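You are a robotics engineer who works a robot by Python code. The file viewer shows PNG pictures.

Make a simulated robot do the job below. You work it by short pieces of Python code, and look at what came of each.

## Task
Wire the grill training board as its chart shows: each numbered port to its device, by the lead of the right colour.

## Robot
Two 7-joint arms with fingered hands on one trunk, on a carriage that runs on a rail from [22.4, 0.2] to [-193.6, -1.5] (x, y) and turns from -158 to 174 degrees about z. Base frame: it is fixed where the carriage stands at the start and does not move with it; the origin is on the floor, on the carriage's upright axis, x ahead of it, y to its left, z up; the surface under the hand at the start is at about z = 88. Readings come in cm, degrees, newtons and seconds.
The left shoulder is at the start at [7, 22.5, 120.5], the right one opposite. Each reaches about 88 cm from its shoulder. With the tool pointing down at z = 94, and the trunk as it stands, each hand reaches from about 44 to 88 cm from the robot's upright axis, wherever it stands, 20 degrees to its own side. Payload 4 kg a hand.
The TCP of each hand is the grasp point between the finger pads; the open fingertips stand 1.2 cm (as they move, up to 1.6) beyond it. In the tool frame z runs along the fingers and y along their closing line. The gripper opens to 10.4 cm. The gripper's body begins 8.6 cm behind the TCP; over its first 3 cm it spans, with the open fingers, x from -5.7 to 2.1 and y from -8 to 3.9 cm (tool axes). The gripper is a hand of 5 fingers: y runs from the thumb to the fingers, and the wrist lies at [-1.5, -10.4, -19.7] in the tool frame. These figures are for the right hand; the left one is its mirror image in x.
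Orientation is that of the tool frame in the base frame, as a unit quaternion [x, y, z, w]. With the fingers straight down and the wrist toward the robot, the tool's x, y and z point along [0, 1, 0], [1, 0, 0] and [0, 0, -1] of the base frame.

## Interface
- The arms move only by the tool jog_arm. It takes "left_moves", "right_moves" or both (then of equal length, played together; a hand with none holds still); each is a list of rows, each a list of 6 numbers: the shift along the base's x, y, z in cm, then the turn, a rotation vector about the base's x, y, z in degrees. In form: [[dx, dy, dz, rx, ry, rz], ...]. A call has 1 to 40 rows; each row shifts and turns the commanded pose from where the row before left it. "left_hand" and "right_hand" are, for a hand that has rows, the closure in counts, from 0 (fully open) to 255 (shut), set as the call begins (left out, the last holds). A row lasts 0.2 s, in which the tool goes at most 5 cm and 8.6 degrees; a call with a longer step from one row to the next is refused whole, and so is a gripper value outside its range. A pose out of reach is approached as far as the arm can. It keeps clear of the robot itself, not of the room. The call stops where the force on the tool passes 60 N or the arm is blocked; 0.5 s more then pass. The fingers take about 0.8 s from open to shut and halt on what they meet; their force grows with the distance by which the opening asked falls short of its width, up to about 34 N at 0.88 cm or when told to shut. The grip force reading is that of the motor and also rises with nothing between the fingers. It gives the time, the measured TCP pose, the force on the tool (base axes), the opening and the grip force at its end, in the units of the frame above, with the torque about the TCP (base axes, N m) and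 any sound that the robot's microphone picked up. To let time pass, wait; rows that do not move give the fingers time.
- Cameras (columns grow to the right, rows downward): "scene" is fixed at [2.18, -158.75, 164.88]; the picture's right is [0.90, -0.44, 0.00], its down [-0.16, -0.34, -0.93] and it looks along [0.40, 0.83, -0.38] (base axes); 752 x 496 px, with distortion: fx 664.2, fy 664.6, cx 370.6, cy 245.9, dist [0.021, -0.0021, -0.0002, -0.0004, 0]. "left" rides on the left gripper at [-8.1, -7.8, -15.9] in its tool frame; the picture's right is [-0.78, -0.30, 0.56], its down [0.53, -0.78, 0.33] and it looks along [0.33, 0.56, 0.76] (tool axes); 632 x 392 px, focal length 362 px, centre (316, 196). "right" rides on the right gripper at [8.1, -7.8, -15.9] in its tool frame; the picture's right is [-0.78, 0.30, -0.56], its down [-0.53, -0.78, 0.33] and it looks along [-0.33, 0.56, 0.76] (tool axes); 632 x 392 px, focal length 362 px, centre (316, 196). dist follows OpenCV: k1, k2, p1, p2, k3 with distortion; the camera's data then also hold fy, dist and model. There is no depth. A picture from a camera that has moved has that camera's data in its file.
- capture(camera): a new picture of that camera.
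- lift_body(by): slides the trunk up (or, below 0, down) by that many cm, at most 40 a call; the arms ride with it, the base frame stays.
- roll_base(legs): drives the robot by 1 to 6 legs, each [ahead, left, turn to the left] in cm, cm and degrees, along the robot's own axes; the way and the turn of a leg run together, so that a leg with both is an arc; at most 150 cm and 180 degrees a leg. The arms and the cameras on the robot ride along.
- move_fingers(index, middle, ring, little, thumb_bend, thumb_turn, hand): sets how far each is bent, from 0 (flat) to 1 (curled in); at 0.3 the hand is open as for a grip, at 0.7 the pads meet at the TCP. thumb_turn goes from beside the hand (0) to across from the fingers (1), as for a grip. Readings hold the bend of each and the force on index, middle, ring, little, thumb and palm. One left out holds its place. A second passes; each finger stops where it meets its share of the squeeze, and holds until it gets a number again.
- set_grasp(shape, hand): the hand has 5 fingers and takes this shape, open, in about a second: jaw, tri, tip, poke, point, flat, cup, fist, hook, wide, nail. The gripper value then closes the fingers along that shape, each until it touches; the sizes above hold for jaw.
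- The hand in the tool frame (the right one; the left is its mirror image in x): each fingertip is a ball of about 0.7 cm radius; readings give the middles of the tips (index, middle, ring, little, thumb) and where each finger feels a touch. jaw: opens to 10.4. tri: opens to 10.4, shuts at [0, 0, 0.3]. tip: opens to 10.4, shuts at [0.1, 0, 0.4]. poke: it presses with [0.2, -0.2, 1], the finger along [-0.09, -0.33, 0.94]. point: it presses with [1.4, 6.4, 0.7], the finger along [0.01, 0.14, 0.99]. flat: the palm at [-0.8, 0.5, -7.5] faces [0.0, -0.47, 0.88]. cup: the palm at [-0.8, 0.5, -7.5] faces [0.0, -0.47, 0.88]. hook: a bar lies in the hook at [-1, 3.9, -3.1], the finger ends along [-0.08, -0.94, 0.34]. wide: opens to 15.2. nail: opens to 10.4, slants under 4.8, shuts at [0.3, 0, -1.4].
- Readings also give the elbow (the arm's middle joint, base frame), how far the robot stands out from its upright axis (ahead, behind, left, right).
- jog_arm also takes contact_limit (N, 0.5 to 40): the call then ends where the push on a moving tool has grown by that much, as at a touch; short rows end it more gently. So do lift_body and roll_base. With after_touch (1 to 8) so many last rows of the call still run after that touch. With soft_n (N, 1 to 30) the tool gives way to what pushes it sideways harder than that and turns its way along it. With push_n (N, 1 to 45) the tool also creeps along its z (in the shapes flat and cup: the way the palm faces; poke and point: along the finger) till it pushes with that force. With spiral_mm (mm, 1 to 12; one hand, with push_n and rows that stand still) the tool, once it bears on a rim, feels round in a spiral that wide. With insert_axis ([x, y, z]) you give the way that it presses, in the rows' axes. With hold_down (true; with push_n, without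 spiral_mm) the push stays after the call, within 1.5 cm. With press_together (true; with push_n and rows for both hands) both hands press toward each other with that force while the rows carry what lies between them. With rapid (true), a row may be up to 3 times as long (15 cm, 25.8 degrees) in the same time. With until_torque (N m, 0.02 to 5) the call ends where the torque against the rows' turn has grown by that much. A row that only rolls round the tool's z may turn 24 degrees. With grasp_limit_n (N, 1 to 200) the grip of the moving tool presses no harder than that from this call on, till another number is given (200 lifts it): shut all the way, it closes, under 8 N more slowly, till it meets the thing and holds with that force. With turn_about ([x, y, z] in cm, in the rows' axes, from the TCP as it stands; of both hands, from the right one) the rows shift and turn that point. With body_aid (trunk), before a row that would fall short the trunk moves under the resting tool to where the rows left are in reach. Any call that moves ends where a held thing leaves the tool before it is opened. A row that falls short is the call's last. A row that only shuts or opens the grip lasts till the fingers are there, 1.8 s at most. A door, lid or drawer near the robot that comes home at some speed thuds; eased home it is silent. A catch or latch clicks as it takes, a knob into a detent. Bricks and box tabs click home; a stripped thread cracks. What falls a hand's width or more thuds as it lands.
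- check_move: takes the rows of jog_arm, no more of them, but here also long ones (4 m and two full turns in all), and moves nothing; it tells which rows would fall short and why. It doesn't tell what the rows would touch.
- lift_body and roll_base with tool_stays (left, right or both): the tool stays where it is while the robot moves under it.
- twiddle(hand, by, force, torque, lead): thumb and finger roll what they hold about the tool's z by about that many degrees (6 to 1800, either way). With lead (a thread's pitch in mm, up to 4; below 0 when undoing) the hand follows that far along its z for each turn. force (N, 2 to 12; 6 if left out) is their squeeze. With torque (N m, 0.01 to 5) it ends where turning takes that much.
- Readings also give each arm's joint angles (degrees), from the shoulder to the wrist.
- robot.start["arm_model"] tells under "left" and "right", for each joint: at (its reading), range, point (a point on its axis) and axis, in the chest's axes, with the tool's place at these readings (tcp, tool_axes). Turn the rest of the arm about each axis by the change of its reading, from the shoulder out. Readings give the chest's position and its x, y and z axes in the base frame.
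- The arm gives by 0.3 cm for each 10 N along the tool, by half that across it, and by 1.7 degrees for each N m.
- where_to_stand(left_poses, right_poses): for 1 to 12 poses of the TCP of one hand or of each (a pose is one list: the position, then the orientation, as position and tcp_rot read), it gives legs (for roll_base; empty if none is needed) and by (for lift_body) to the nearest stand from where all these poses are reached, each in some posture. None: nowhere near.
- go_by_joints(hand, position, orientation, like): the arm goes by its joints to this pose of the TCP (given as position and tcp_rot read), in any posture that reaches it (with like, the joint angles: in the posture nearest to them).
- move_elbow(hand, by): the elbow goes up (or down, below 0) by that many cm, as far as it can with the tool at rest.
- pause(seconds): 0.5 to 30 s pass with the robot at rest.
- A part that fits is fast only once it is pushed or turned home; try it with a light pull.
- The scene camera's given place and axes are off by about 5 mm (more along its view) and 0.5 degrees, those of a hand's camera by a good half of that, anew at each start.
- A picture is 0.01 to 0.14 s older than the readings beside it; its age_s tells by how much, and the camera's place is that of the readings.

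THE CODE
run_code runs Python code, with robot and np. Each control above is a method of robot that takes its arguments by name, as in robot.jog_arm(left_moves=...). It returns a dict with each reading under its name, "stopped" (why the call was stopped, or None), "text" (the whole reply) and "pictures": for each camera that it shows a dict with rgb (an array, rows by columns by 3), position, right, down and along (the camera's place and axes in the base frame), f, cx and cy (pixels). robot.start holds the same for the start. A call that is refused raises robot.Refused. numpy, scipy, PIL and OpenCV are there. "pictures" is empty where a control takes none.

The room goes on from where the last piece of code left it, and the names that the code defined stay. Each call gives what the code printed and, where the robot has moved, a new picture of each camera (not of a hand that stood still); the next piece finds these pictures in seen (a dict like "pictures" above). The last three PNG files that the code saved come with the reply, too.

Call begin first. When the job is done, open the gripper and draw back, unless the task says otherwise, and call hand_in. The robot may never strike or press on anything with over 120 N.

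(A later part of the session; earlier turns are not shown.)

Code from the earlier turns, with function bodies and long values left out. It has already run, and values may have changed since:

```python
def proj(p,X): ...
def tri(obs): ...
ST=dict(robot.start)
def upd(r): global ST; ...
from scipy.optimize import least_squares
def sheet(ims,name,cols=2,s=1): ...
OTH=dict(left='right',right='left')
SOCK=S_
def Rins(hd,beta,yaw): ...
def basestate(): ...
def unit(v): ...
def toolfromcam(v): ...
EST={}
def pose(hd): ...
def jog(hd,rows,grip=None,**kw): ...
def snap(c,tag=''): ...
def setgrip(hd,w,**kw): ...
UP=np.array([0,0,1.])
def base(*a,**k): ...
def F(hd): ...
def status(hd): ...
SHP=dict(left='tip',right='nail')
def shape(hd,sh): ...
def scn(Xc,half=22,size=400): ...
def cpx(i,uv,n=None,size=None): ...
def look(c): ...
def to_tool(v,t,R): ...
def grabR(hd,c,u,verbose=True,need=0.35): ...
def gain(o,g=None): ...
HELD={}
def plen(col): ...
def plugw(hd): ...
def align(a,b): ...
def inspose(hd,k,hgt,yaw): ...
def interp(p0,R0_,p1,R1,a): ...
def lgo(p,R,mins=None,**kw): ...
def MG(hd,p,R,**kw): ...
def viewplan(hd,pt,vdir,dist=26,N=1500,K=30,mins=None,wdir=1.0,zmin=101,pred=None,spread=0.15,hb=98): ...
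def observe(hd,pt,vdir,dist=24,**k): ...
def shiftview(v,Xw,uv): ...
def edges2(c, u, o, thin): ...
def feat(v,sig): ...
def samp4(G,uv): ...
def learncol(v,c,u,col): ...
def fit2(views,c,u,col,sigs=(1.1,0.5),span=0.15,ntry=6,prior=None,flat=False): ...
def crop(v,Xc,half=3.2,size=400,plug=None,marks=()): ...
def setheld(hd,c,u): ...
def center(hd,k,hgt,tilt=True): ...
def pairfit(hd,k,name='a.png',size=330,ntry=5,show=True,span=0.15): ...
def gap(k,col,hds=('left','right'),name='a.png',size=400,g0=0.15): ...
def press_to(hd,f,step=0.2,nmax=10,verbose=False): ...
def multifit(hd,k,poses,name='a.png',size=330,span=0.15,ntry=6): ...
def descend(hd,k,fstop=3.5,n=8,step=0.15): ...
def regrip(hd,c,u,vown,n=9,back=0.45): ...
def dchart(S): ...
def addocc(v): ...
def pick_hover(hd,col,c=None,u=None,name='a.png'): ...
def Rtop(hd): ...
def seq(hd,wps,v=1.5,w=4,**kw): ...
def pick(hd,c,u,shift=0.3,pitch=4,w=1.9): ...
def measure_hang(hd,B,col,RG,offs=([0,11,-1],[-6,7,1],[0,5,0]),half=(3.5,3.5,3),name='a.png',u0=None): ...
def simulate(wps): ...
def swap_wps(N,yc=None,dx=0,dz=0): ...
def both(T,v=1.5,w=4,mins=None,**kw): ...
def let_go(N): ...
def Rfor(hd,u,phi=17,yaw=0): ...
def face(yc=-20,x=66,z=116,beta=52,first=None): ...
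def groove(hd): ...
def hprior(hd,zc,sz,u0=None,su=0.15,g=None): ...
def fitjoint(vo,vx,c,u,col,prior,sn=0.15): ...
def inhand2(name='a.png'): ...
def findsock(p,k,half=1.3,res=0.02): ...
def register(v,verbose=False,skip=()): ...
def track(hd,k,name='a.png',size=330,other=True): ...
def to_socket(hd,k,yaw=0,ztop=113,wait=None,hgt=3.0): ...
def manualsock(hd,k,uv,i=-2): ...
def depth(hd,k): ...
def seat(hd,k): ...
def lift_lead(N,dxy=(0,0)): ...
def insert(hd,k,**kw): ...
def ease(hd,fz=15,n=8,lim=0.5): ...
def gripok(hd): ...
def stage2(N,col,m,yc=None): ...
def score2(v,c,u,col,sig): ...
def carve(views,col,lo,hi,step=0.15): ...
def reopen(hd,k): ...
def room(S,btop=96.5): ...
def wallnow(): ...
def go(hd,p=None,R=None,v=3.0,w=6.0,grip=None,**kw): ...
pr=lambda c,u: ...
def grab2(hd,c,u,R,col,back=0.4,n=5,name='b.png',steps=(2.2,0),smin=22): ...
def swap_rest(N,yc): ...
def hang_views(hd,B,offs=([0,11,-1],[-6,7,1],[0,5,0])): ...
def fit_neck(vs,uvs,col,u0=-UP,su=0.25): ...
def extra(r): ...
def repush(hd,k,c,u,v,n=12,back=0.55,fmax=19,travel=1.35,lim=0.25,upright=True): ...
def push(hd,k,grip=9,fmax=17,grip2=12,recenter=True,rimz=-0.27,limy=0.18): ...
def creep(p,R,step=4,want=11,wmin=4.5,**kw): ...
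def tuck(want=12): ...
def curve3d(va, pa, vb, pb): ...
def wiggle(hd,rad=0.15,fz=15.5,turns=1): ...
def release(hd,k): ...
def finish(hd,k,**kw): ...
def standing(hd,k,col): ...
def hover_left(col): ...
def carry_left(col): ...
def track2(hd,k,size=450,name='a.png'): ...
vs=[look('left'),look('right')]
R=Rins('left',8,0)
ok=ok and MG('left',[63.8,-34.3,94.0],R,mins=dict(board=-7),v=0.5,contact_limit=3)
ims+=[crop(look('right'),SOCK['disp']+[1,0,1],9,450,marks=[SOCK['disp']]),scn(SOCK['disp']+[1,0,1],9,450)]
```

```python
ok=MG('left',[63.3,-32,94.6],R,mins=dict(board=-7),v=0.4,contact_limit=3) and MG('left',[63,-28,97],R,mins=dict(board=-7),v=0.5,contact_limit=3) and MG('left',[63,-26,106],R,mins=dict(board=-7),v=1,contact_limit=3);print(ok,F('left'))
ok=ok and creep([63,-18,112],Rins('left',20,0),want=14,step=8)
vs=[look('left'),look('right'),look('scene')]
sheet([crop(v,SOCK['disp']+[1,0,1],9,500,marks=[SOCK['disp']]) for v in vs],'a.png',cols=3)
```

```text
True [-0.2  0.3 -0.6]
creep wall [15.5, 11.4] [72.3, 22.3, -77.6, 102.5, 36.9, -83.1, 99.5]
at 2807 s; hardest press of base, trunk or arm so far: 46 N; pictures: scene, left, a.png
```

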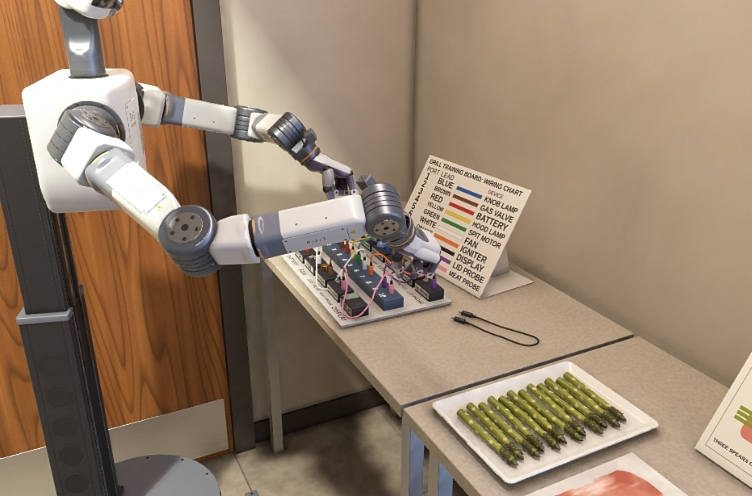

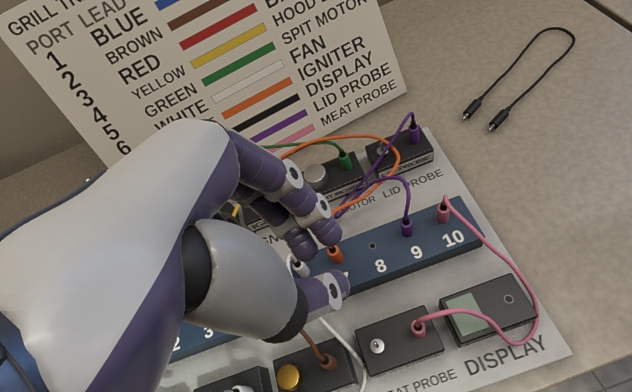

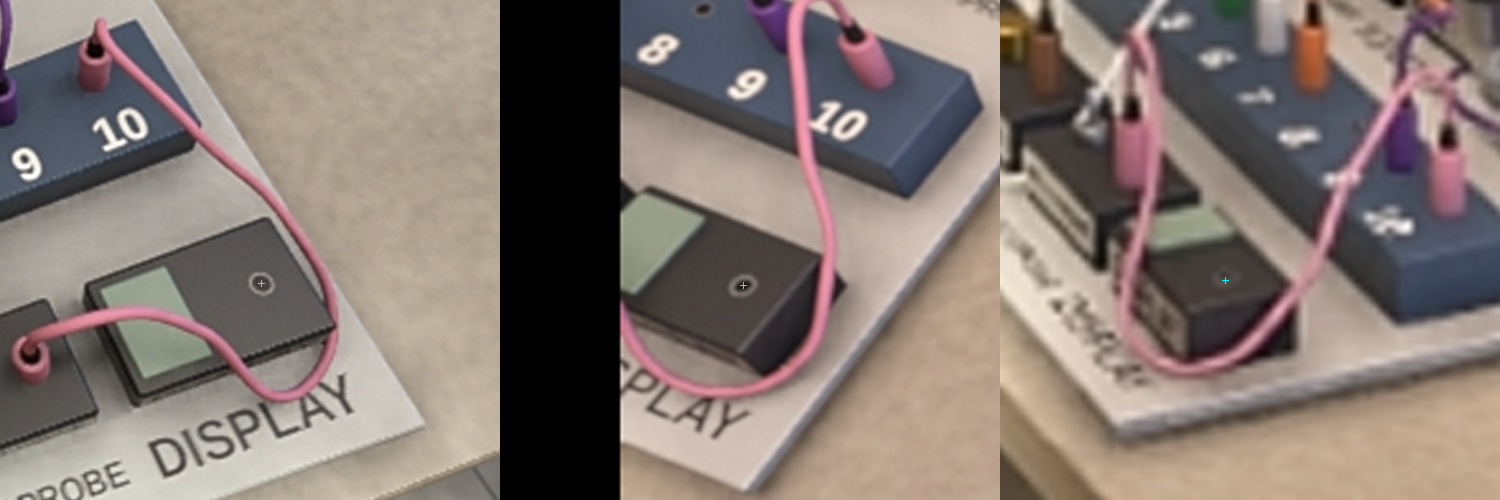

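```python
tuck(18);print(wallnow(),ST['left_joint angles'])
print(creep([66,-12,126],Rins('left',20,0),want=16,step=6));tuck(16)
print(MG('right',[66,-48,112],Rins('right',15,0)))
print(base(17,-13,130,stay='right',order='xhz'),wallnow(),basestate())
N,T,col='right','left','black'
m=pick_hover(N,col)
```

```text
16.8 [38.5, -1.0, -34.0, 102.7, 2.5, -97.9, 59.1]
creep wall [15.5, 15.6, 13.7] [64.3, 14.9, -38.9, 104.1, 31.9, -107.7, 70.7]
True
True
True 14.5 [ 16.93 -13.14 130.  ]
plug black [ 82.03 -43.15  88.5 ] [-0.46  0.89  0.  ] [50]
at 2830 s; hardest press of base, trunk or arm so far: 46 N; pictures: scene, right, left, a.png
```

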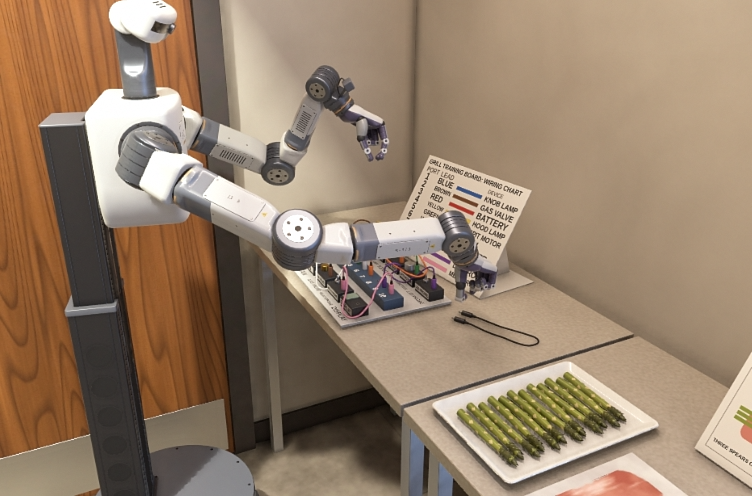

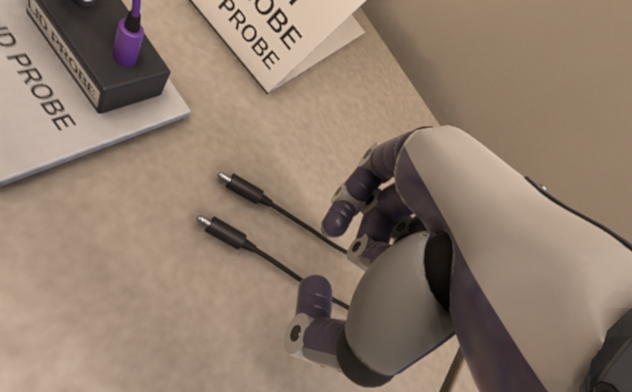

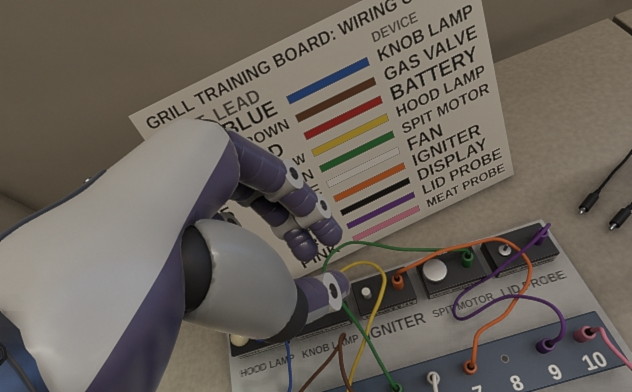

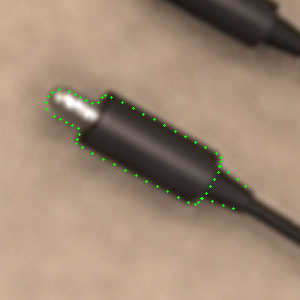

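```python
ok=pick(N,m[0],m[1]); print(ok)
if ok:
    t,R=pose(N)
    ok=seq(N,[([82,-47,104],R),([81,-48,118],interp(t,R,t,Rtop(N),0.5)[1])],mins=dict(table=-3,board=-1))
    ok=ok and base(None,None,141,stay=None) and MG(N,[77,-46,140],Rtop(N),v=1.2,w=3);status(N)
    ok=ok and base(8,-14,None,stay=None,order='xh');print(ok,wallnow(),pose('left')[0],pose('right')[0])
    ok=ok and creep([64,-12,116],Rins(T,20,0),want=14,step=7)
    ok=ok and MG(N,[65,-40,147],Rtop(N),v=1.5) and MG(N,[64,-27,149.5],Rtop(N),v=1.5);print(ok)
if ok:
    upd(robot.pause(seconds=20))
    if SHP[T]!='tri':shape(T,'tri')
    setgrip(T,3.6,grasp_limit_n=5)
    m=measure_hang(T,pose(N)[0]+[1.4,-4,-38.2],col,Rins(T,20,0))
```

```text
STOPPED: stopped in row 6 (right hand): the force on the tool changed by as much as was asked; the commanded pose now lies on the row's line, as far along as the tool got
STOPPED: stopped in row 5 (right hand): the force on the tool changed by as much as was asked; the commanded pose now lies on the row's line, as far along as the tool got
nail tips z [88.86 88.64]
right p [ 82.1  -43.42  88.46] F [ 0.12  0.17 -0.02] w 0.69 gf 4.5 ff [3.8, 0.0, 0.0, 0.0, 4.0, 0.0] tips [0.39, 1.0, -1.27] [0.24, -1.21, -1.6] touch [[0.33, 0.56, -1.33], -, -, -, [0.29, -0.77, -1.45]] []
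True
right p [ 76.82 -45.91 139.99] F [ 0.3 -0.4 -0.5] w 0.77 gf 5.1 ff [4.2, 0.0, 0.1, 0.0, 4.4, 0.1] tips [0.4, 1.0, -1.39] [0.23, -1.35, -1.46] touch [[0.23, 0.48, -1.26], -, -, -, [0.25, -0.67, -1.41]] []
True 14.9 [ 67.39 -10.15 132.36] [ 67.15 -46.78 140.08]
creep wall [11.9, 12.0, 11.4] [39.6, 13.3, -41.1, 109.3, 14.1, -94.6, 67.4]
True
hang black coarse 3.55 -> [ 65.62 -31.13 111.45] [-0.01 -0.01 -1.  ] [63, 64, 61] from upper [  1.62  -3.96 -38.13]
at 2892 s; hardest press of base, trunk or arm so far: 46 N; pictures: scene, right, left, a.png
```

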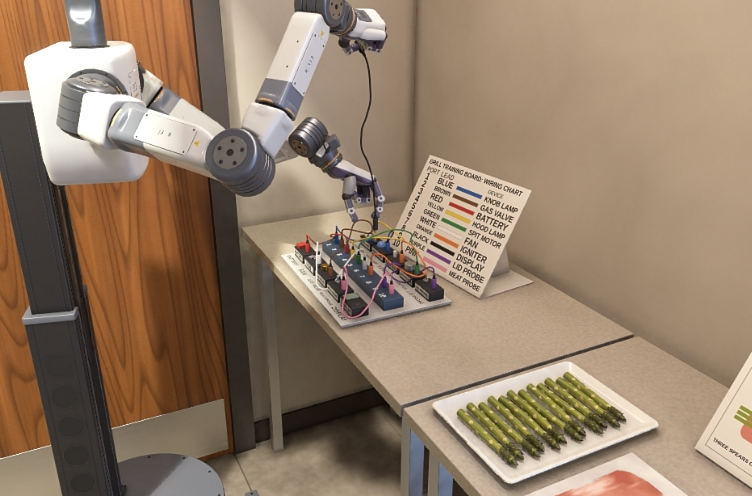

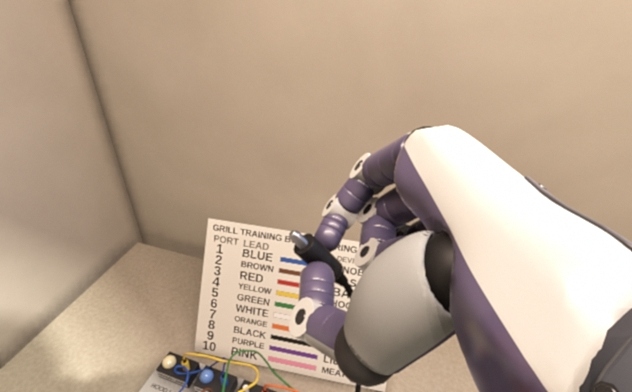

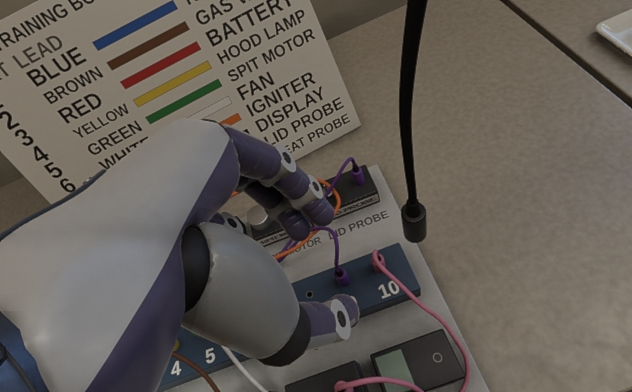

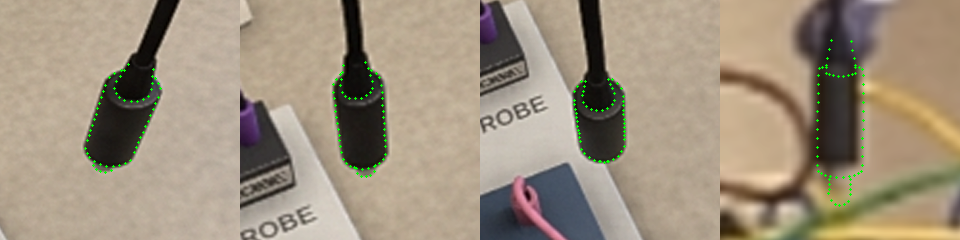

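```python
ok=grab2(T,m[0]+UP*0.1,m[1],Rfor(T,m[1]),col);print(ok)
if ok:
    tuck(16);a=swap_rest(N,-27);print(a)
    if a is not None:
        upd(robot.pause(seconds=5));vs=hang_views(N,a[0])
```

```text
pre-close offset [-0.1   0.09  0.01] [50]
left p [ 65.6  -30.94 112.31] F [-0.07  0.02  0.07] w 0.56 gf 4.7 ff [3.0, 2.0, 0.1, 0.1, 3.9, 0.0] tips [-0.86, 1.23, 0.36] [-0.14, -1.03, 0.29] touch [[-0.6, 0.73, 0.31], [0.41, 0.63, 0.64], -, -, [-0.17, -0.32, 0.22]] []
   mid [0.85, 0.78, 0.35]
True
wall 16.2
wall 16.1
wall 17.9
left p [ 64.52 -28.99 143.12] F [-0.8  0.5  0.6] w 0.66 gf 4.7 ff [2.7, 1.5, 0.0, 0.1, 3.3, 0.0] tips [-0.85, 1.24, 0.41] [-0.08, -0.86, 0.32] touch [[-0.62, 0.65, 0.26], [0.42, 0.44, 0.56], -, -, [-0.11, -0.37, 0.29]] []
right p [ 62.01 -32.03 113.44] F [ 0.5 -0.2 -0.6] w 0.55 gf 5.1 ff [4.5, 0.0, 0.1, 0.0, 4.4, 0.0] tips [0.45, 0.9, -1.31] [0.23, -1.29, -1.49] touch [[0.47, 0.39, -1.19], -, -, -, [0.23, -0.78, -1.31]] []
left p [ 67.53 -20.   143.09] F [ 0.04 -0.1  -0.25] w 0.4 gf 3.6 ff [2.3, 1.9, 0.0, 0.0, 3.3, 0.1] tips [-0.94, 1.35, 0.34] [-0.08, -0.86, 0.32] touch [[-0.63, 0.92, 0.32], [0.42, 0.5, 0.65], -, -, [-0.04, -0.28, 0.37]] []
(array([ 65.25, -23.84, 112.56]), array([-0.17,  0.17, -0.97]))
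at 2942 s; hardest press of base, trunk or arm so far: 46 N; pictures: scene, right, left, b.png, a.png
```

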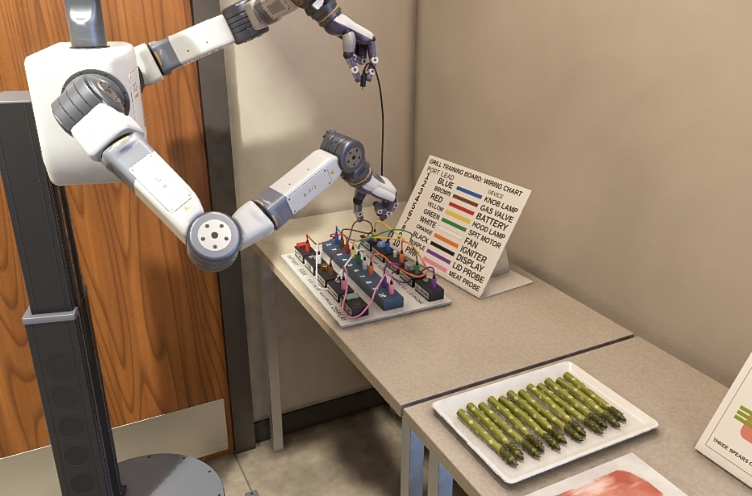

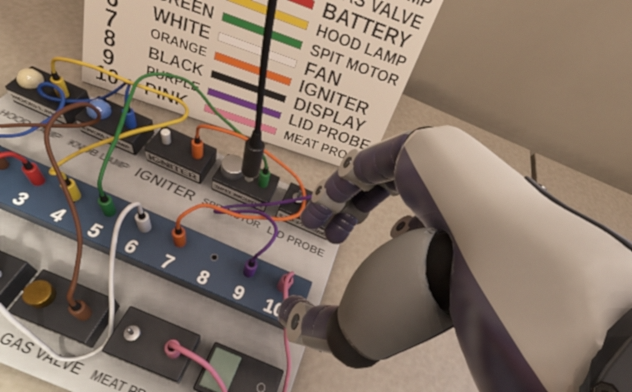

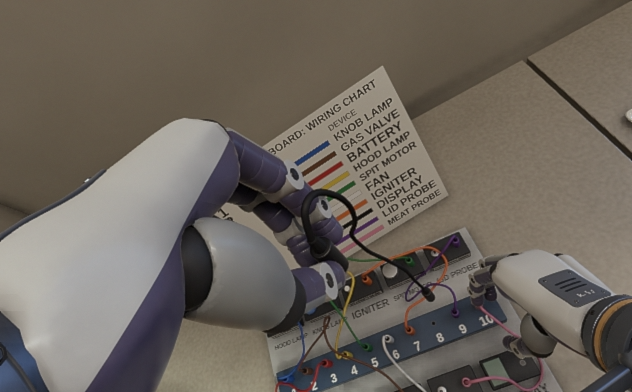

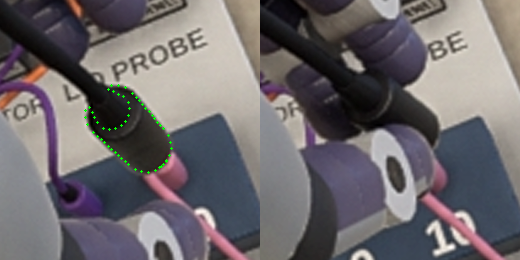

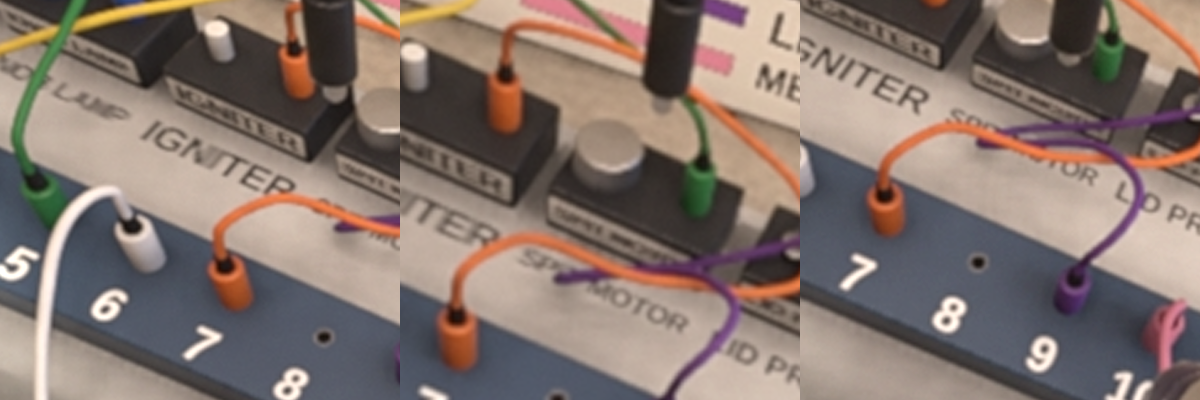

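```python
Pt,e=tri([cpx(i-3,uv) for i,uv in enumerate(((337,95),(262,105),(270,60)))]);print(Pt,e)
B=Pt+UP*2.0
vs+=hang_views(N,B)
pr=lambda c,u:(np.linalg.norm(c+u*1.98-Pt)/0.15)**2+(np.linalg.norm(u[:2])/0.25)**2
m=fit2(vs,B,-UP,col,prior=pr);print(m)
sheet([crop(v,m[0],3,300,plug=(m[0],m[1],False)) for v in vs],'a.png',cols=3)
```

```text
[ 70.95 -23.27 109.44] [0.04, 0.07, 0.05]
(array([ 71.29, -23.09, 111.37]), array([-0.11, -0.03, -0.99]), [62, 64, 58, 47, 61, 46])
at 2948 s; hardest press of base, trunk or arm so far: 46 N; pictures: scene, right, a.png
```

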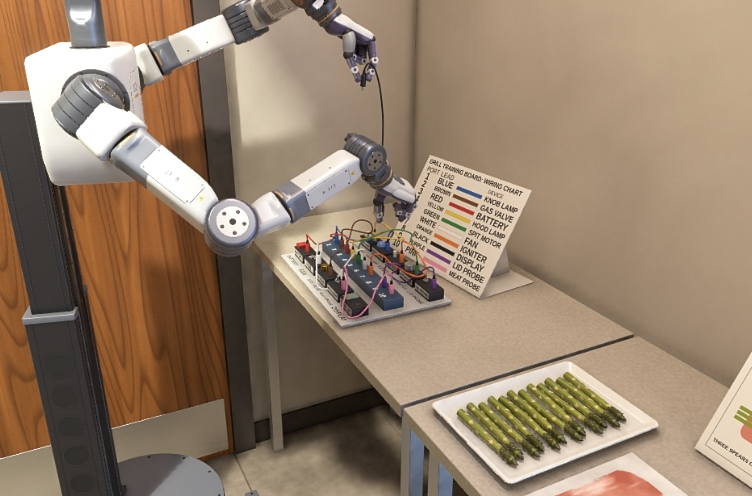

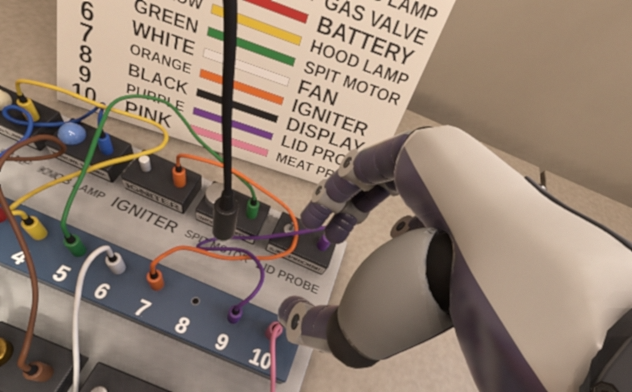

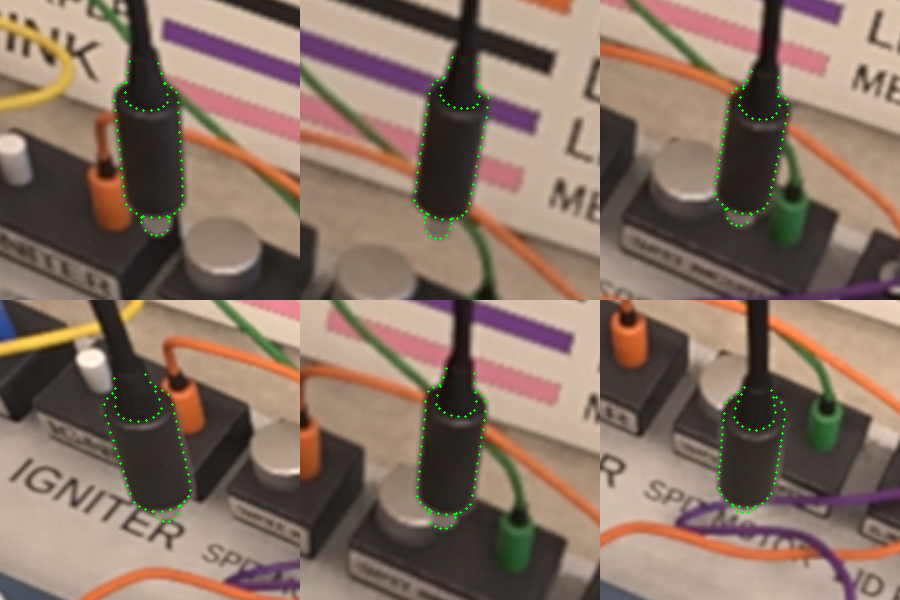

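```python
ok=grab2(N,m[0],m[1],Rfor(N,m[1]),col);print(ok)
if ok:
    print(face(yc=-32)); print(inhand2()); status('left'); status('right'); print(wallnow())
```

```text
pre-close offset [0.17 0.01 0.02] [34]
right p [ 71.6  -23.41 112.01] F [ 0.31 -0.03  0.12] w 0.42 gf 3.8 ff [3.3, 0.4, 0.0, 0.0, 3.5, 0.0] tips [0.87, 1.01, 0.41] [-0.03, -1.15, 0.35] touch [[0.58, 0.51, 0.31], -, -, -, [0.14, -0.58, 0.31]] []
   mid [-0.9, 0.62, 0.35]
True
True
in hand left [-0.02  0.26  0.71] [ 0.14 -0.11  0.98] [22, 45] shift [0.1 0.2] groove [-0.27  0.36]
in hand right [0.3  0.06 0.7 ] [-0.29  0.02  0.96] [27, 48] shift [-0.02 -0.14] groove [0.16 0.01]
{'left': [22, 45], 'right': [27, 48]}
left p [ 65.97 -23.98 116.03] F [ 0.05  0.21 -0.13] w 0.4 gf 4.4 ff [2.4, 1.7, 0.1, 0.0, 3.0, 0.1] tips [-0.94, 1.35, 0.34] [-0.05, -0.82, 0.28] touch [[-0.58, 0.9, 0.4], [0.29, 0.63, 0.54], -, -, [-0.11, -0.19, 0.39]] []
right p [ 66.   -40.07 115.99] F [-0.66  0.13  0.04] w 0.34 gf 3.1 ff [3.2, 0.1, 0.0, 0.1, 3.3, 0.1] tips [0.87, 1.01, 0.41] [0.05, -1.22, 0.29] touch [[0.56, 0.51, 0.4], -, -, -, [0.15, -0.61, 0.45]] []
9.4
at 2962 s; hardest press of base, trunk or arm so far: 46 N; pictures: scene, right, left, b.png, a.png
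```

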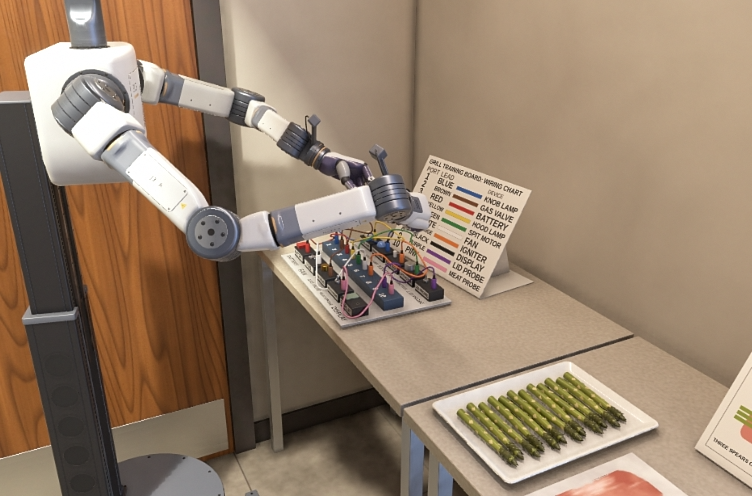

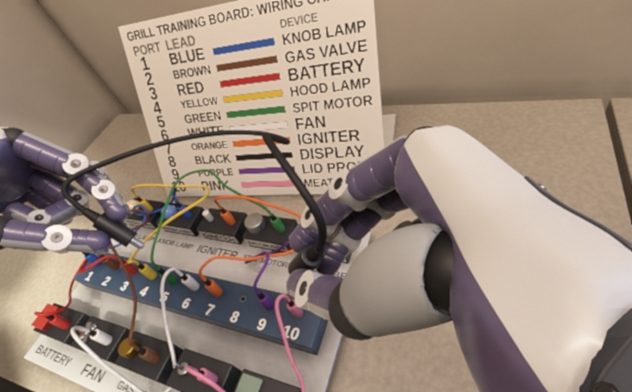

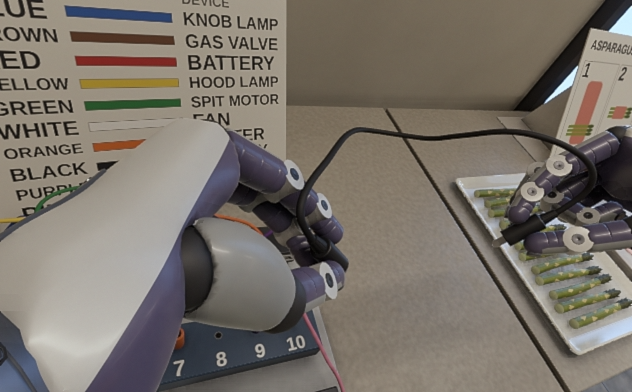

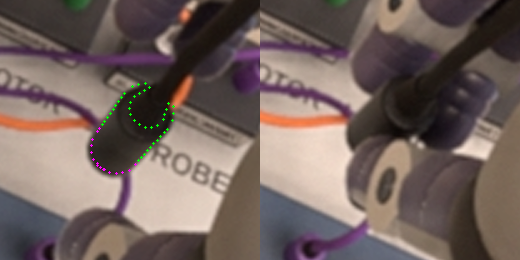

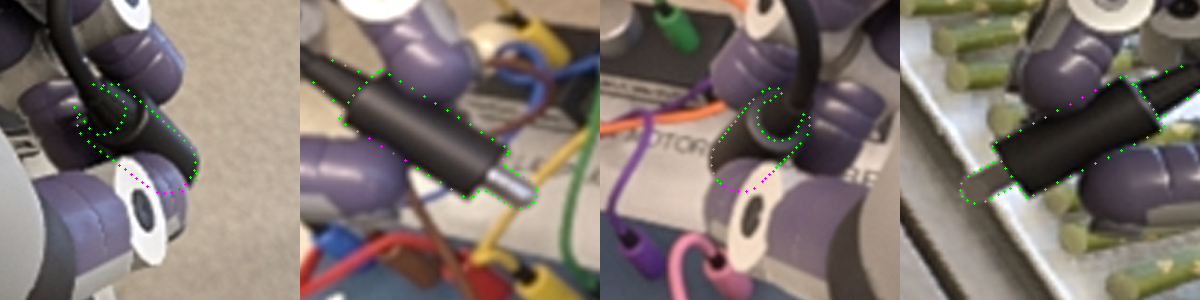

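```python
V={h_:addocc(snap(h_)) for h_ in OTH};ims=[];CAND={}
def bright(v):
    q=dict(v);q['rgb']=(255*np.clip(v['rgb']/255*1.6,0,1)**0.5).astype(np.uint8);return q
for hd in('left','right'):
    t,R=toolfromcam(V[hd]);vo,vx=to_tool(V[hd],t,R),to_tool(V[OTH[hd]],t,R);sg=1 if hd=='right' else -1;H=HELD[hd]
    ims.append(crop(bright(vo),np.array([0,0,0.6]),2.0,380))
    for ux in(0.14,0.22):
        un=unit([-sg*ux,H['u'][1],1]);p0=hprior(hd,0.72,0.1,un,0.25)
        c,u,s_,vx2,n=fitjoint(vo,vx,H['c'],un,'black',lambda c,u:p0(c,u)+((u[0]-un[0])/0.008)**2);print(hd,c,u,s_,n);CAND[hd,ux]=(c,u)
        ims.append(crop(bright(vo),np.array([0,0,0.6]),2.0,380,plug=(c,u,False)))
sheet(ims,'a.png',cols=3)
```

```text
left [-0.02  0.26  0.7 ] [ 0.14 -0.11  0.98] [22, 45] [0.08 0.19]
left [0.03 0.24 0.71] [ 0.21 -0.07  0.97] [18, 45] [0.08 0.22]
right [0.23 0.12 0.67] [-0.14 -0.01  0.99] [20, 35] [-0.06 -0.17]
right [0.28 0.1  0.71] [-0.22  0.    0.98] [27, 35] [-0.06 -0.16]
at 2962 s; hardest press of base, trunk or arm so far: 46 N; pictures: a.png
```

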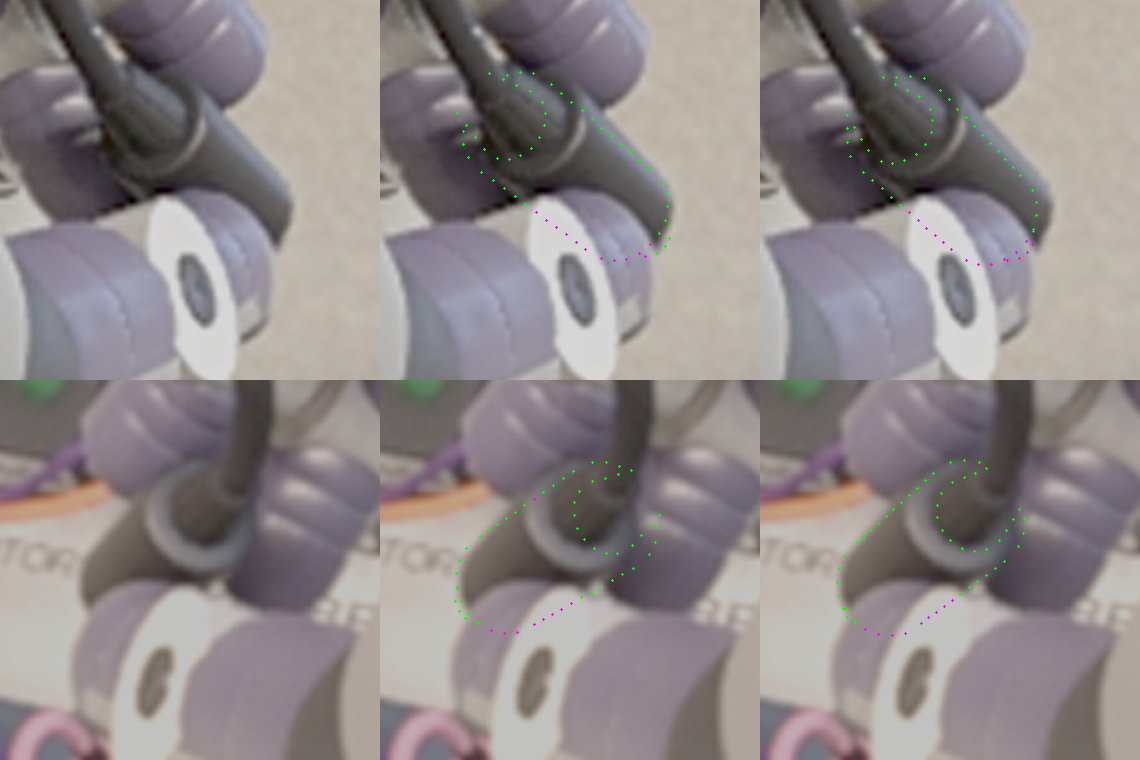

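```python
ims=[]
for hd,ci,top,cand,uy in(('left',-6,(150,122),0.14,-0.09),('right',-3,(200,138),0.22,0.01)):
    vb_,tp=cpx(ci,top);c0,u0=CAND[hd,cand];bp=proj(vb_,c0+u0*1.3)
    def f(x):
        c=x[:3];u=unit([x[3],x[4],1]);return np.r_[(proj(vb_,c-u*1.3)-tp)/1.0,(proj(vb_,c+u*1.3)-bp)/0.8,(c[2]-0.73)/0.06,(u[1]-uy)/0.03]
    x=least_squares(f,np.r_[c0,u0[:2]]).x;c,u=x[:3],unit([x[3],x[4],1]);print(hd,c,u,f(x).round(1),groove(hd))
    H=HELD[hd];H['c'],H['u'],H['zc'],H['u0']=c,u,c[2],u.copy()
    ims.append(crop(vb_,np.array([0,0,0.6]),2.0,380,plug=(c,u,False)))
sheet(ims,'a.png',cols=2)
```

```text
left [-0.11  0.23  0.73] [ 0.21 -0.08  0.97] [-0.1 -0.2  0.1  0.1  0.   0.2] [-0.27  0.36]
right [0.32 0.06 0.73] [-0.26  0.03  0.97] [ 0.2 -0.3 -0.1  0.3  0.   0.5] [0.16 0.01]
at 2962 s; hardest press of base, trunk or arm so far: 46 N; pictures: a.png
```

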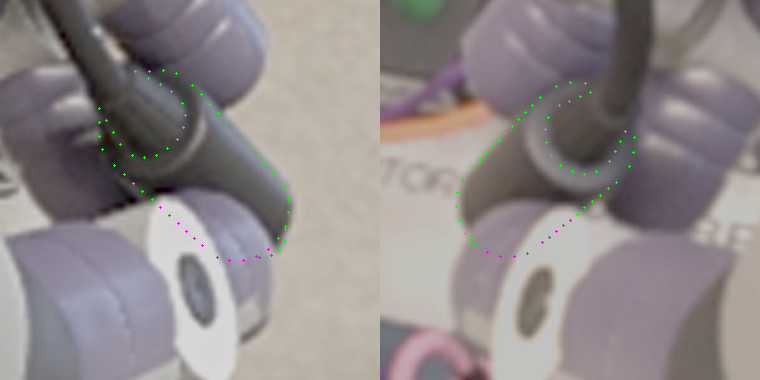

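```python
def aim(hd,k,size=450,name='a.png'):
    vo,vx=look(hd),look(OTH[hd]);t,R=toolfromcam(vo);t0=pose(hd)[0]
    if k in vo['socks'] or vo['nreg']>=3: EST[hd]=[t,R,0.0008]
    else: vo=addocc(snap(hd))
    cw,uw=plugw(hd);d=cw+uw*plen(HELD[hd]['col'])-SOCK[k];print('aim',vo.get('socks'),vx.get('socks'),'vis-est',t-t0,'tip-socket',d,'tilt',uw[:2])
    sheet([crop(bright(v),cw+uw*1.3,2.8,size,plug=(cw,uw,False),marks=[SOCK[k]]) for v in(vo,vx)],name,cols=2);return k in vo.get('socks',[])
tuck(18);print(wallnow())
print(base(10,-15,135,order='zxh'),wallnow())
print(to_socket('left','p8',yaw=0,wait=[-4,-18,109],ztop=110,hgt=9),wallnow())
p,R=inspose('left','p8',9,0);ok=MG('left',p+[-1.2,-0.3,0],R,mins=dict(board=-6),v=1)
p,R=inspose('left','p8',3,0)
ok=ok and MG('left',p+[-1.2,-0.3,0],R,mins=dict(board=-6),v=0.8,contact_limit=3) and MG('left',p,R,mins=dict(board=-6),v=0.5,contact_limit=3);print(ok,F('left'),wallnow())
aim('left','p8')
```

```text
15.8
True 16.3
True 16.1
True [0.2 0.9 0.1] 15.9
aim ['p8'] ['p8', 'disp'] vis-est [0.03 0.02 0.02] tip-socket [0.03 0.02 3.04] tilt [ 0. -0.]
at 2979 s; hardest press of base, trunk or arm so far: 46 N; pictures: scene, right, left, a.png
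```

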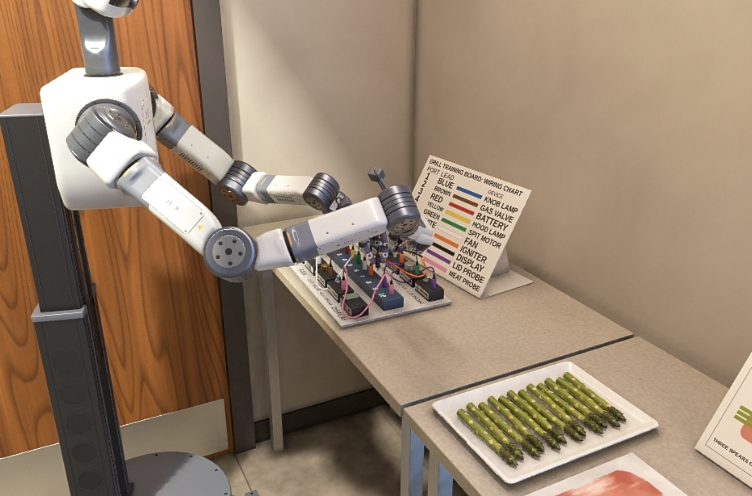

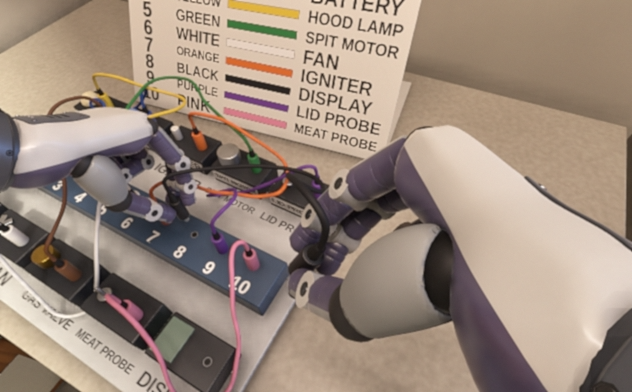

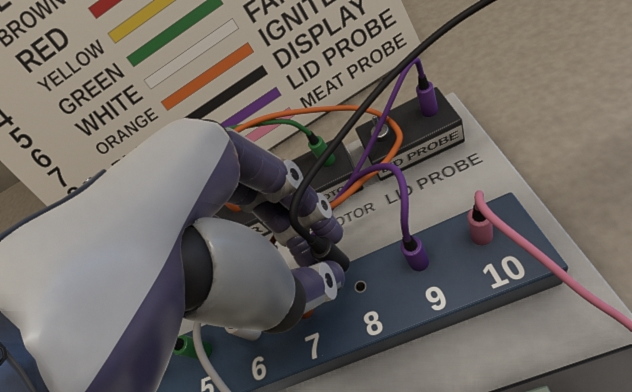

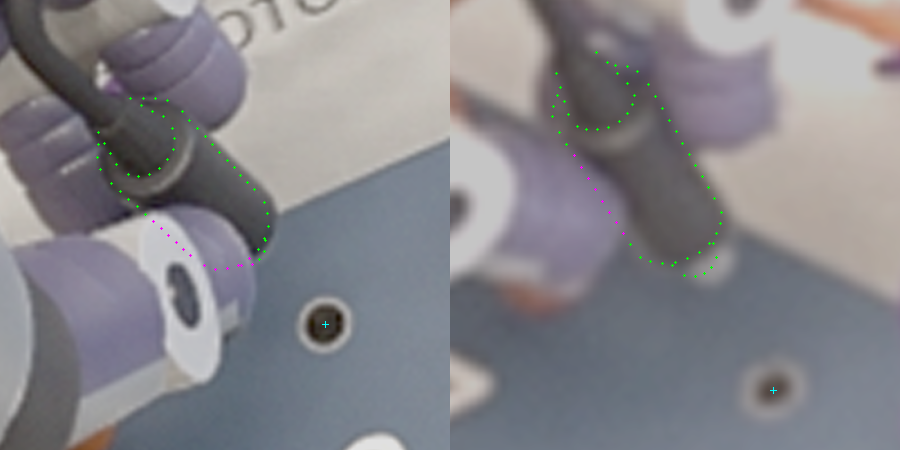

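```python
H=HELD['left'];H['c']=np.array([-0.14,0.25,0.78]);H['u']=unit([0.175,-0.065,0.98])
center('left','p8',1.2);aim('left','p8')
```

```text
aim ['p8'] ['p8', 'disp'] vis-est [-0.01  0.11  0.02] tip-socket [0.   0.13 1.2 ] tilt [-0.  0.]
at 2980 s; hardest press of base, trunk or arm so far: 46 N; pictures: scene, left, a.png
```

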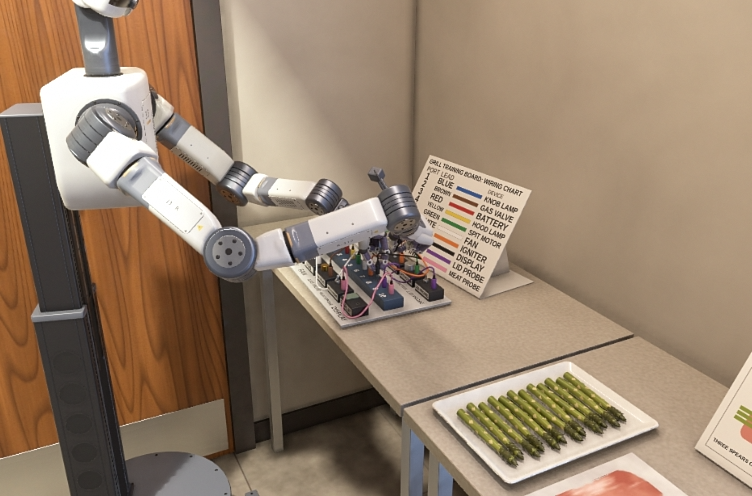

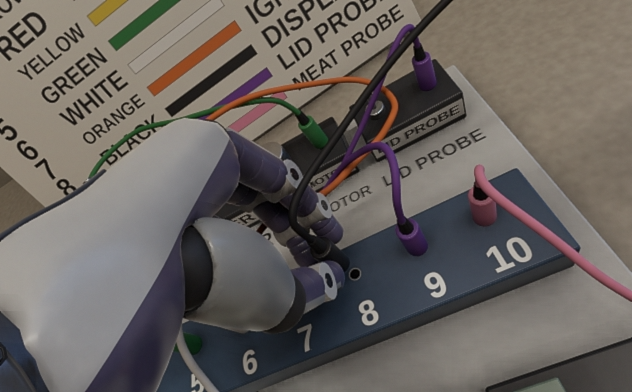

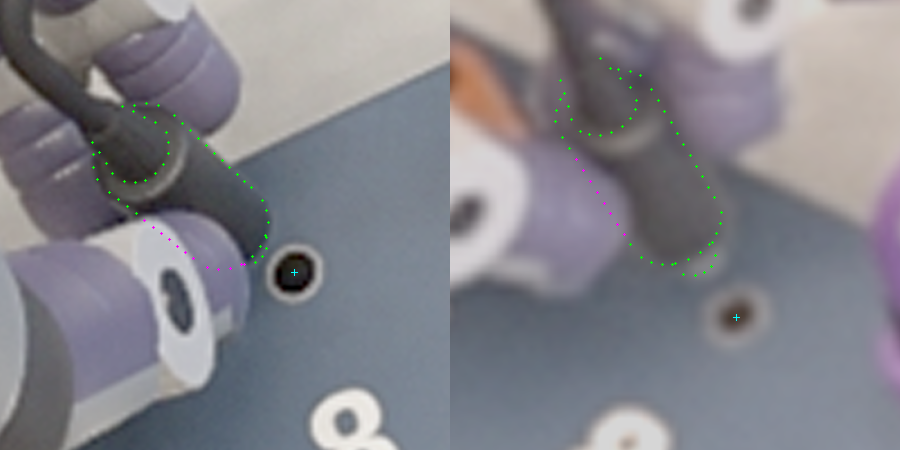

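```python
print(finish('left','p8',limy=0.25))
```

```text
push left p8 rim 0.10:1.6(0.2,-0.5) -0.00:2.3(0.3,0.5) -0.05:2.5(0.4,0.8) -0.10:2.8(0.0,-0.0) -0.15:3.1(0.3,0.3) -0.20:4.1(0.6,0.4) lat [0.09 0.07]
left p [ 70.84 -20.81  94.74] F [0.63 0.39 4.09] w 0.39 gf 4.1 ff [2.6, 1.2, 0.1, 0.0, 3.3, 0.0] tips [-0.94, 1.35, 0.34] [0.09, -0.75, 0.29] touch [[-0.57, 0.88, 0.39], [0.34, 0.57, 0.45], -, -, [-0.12, -0.28, 0.38]] []
rim
at 2986 s; hardest press of base, trunk or arm so far: 46 N; pictures: scene, left
```

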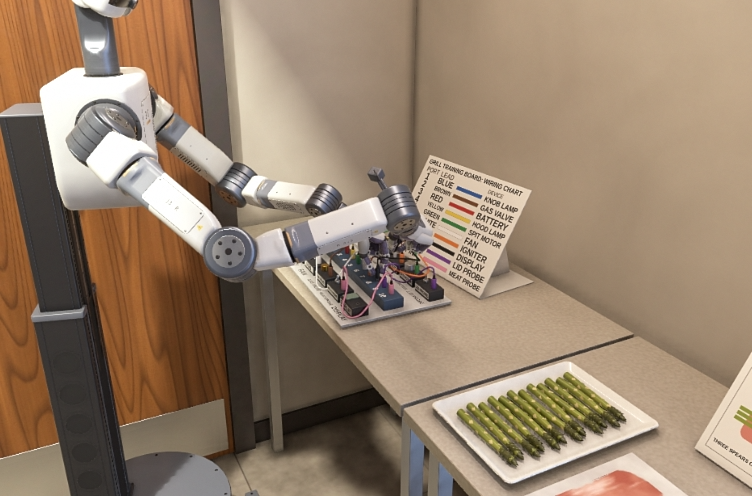

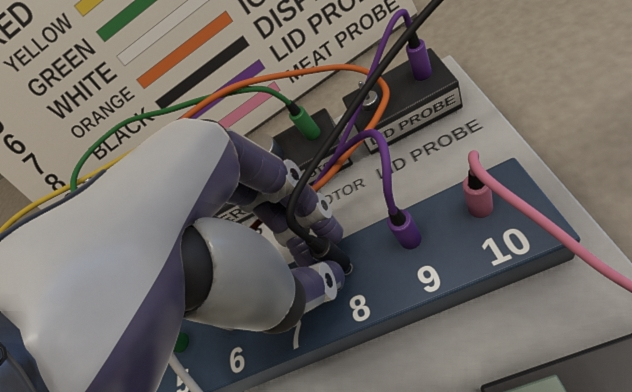

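```python
aim('left','p8',size=500); sheet([scn(SOCK['p8']+UP*1.2,3,450)],'b.png',cols=1)
```

```text
aim None ['disp'] vis-est [ 0. -0.  0.] tip-socket [ 0.06  0.11 -0.17] tilt [-0.  0.]
at 2986 s; hardest press of base, trunk or arm so far: 46 N; pictures: a.png, b.png
```

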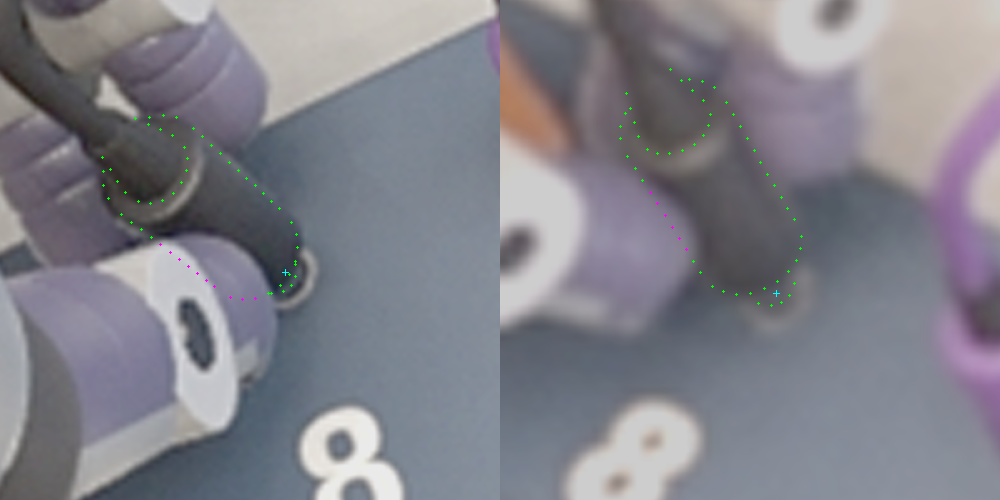

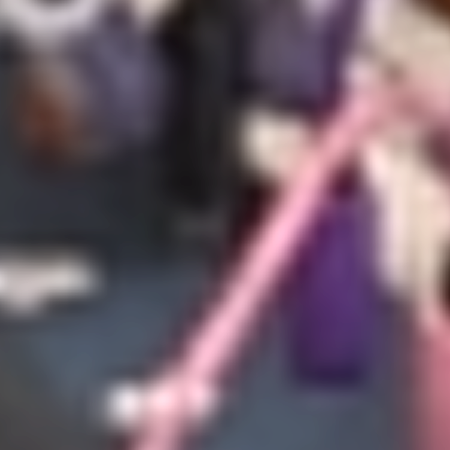

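```python
print(finish('left','p8',limy=0.25,recenter=False,rimz=0.0))
```

```text
push left p8 force -0.22:4.6(0.7,-0.1) -0.37:4.4(0.2,-0.2) -0.52:5.8(0.3,0.1) -0.67:6.3(0.2,0.3) -0.82:9.3(-0.5,0.5) -0.92:9.5(-0.3,-0.1) -1.02:9.9(0.2,-0.4) -1.12:12.6(-0.3,-0.1) -1.18:12.4(0.3,-0.5) -1.28:12.0(0.6,-0.7) -1.38:13.7(-0.2,-0.5) -1.44:14.2(0.1,0.1) -1.50:15.0(-0.4,0.2) -1.56:15.8(-1.3,-0.2) -1.62:16.3(-0.1,-0.3) -1.68:17.2(-0.8,-0.4) lat [-0.04  0.  ]
left p [ 70.73 -21.04  93.99] F [-0.85 -0.36 17.18] w 0.19 gf 12.1 ff [9.0, 0.0, 0.0, 0.0, 16.7, 0.0] tips [-1.04, 1.48, 0.54] [0.14, -0.44, 0.15] touch [[-0.67, 1.01, 0.32], -, -, -, [0.15, 0.03, 0.35]] []
   [-0.04 -0.02  0.  ] [-1.01 -0.31 17.07] [9.2, 0.1, 0.0, 0.1, 16.6, 0.1] []
   [-0.05 -0.02  0.  ] [-0.7   0.25 17.26] [9.0, 0.0, 0.0, 0.0, 16.7, 0.0] []
   [-0.03  0.01  0.  ] [-0.53  0.49 16.86] [9.0, 0.0, 0.0, 0.0, 16.7, 0.0] []
   [-0.15  0.  ] [-0.28  0.3  16.63] []
   [-0.08 -0.13] [ 0.04  1.41 16.09] []
   [ 0.08 -0.13] [-1.56  1.3  15.73] []
   [ 0.15 -0.  ] [-1.68  0.84 14.45] []
   [0.07 0.13] [-1.64 -0.55 14.01] []
   [-0.07  0.13] [ 0.1  -1.36 15.45] []
   [-0.15  0.  ] [ 0.71 -0.66 15.1 ] []
   [0. 0.] [-1.59 -0.08 15.54] []
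no
at 3007 s; hardest press of base, trunk or arm so far: 46 N; pictures: scene, left
```

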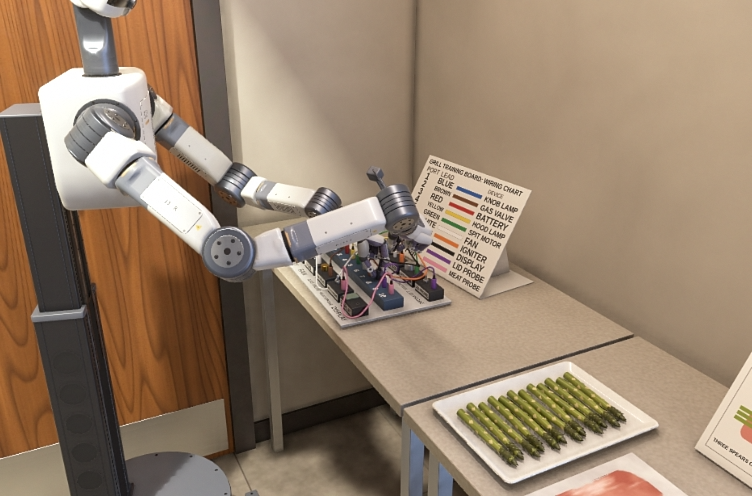

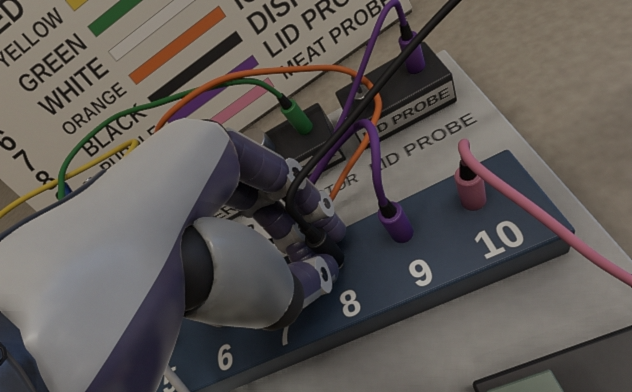

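```python
print(press_to('left',0,0.25));setgrip('left',2.6,grasp_limit_n=5);jog('left',[[0]*6]*3);status('left')
q=standing('left','p8','black')
vs=[q[2],look('right')]
sheet([crop(bright(v),SOCK['p8']+UP*1.5,2.8,450,marks=[SOCK['p8']]) for v in vs]+[crop(bright(v),SOCK['p8']+UP*1.5,2.8,450,plug=(q[0],q[1],False)) for v in vs],'a.png',cols=2)
```

```text
[]
left p [ 70.72 -20.93  94.24] F [ 0.34 -0.15  1.6 ] w 2.77 gf 0.1 ff [0.1, 0.1, 0.0, 0.0, 0.0, 0.0] tips [-0.76, 2.14, 0.39] [-0.06, -2.19, 0.27] touch None []
reg [] ['disp']
standing [0.07 0.07 1.71] [-0.05 -0.04 -1.  ] [30, 28] own shift [-0.03  0.06]
at 3013 s; hardest press of base, trunk or arm so far: 46 N; pictures: scene, left, a.png
```

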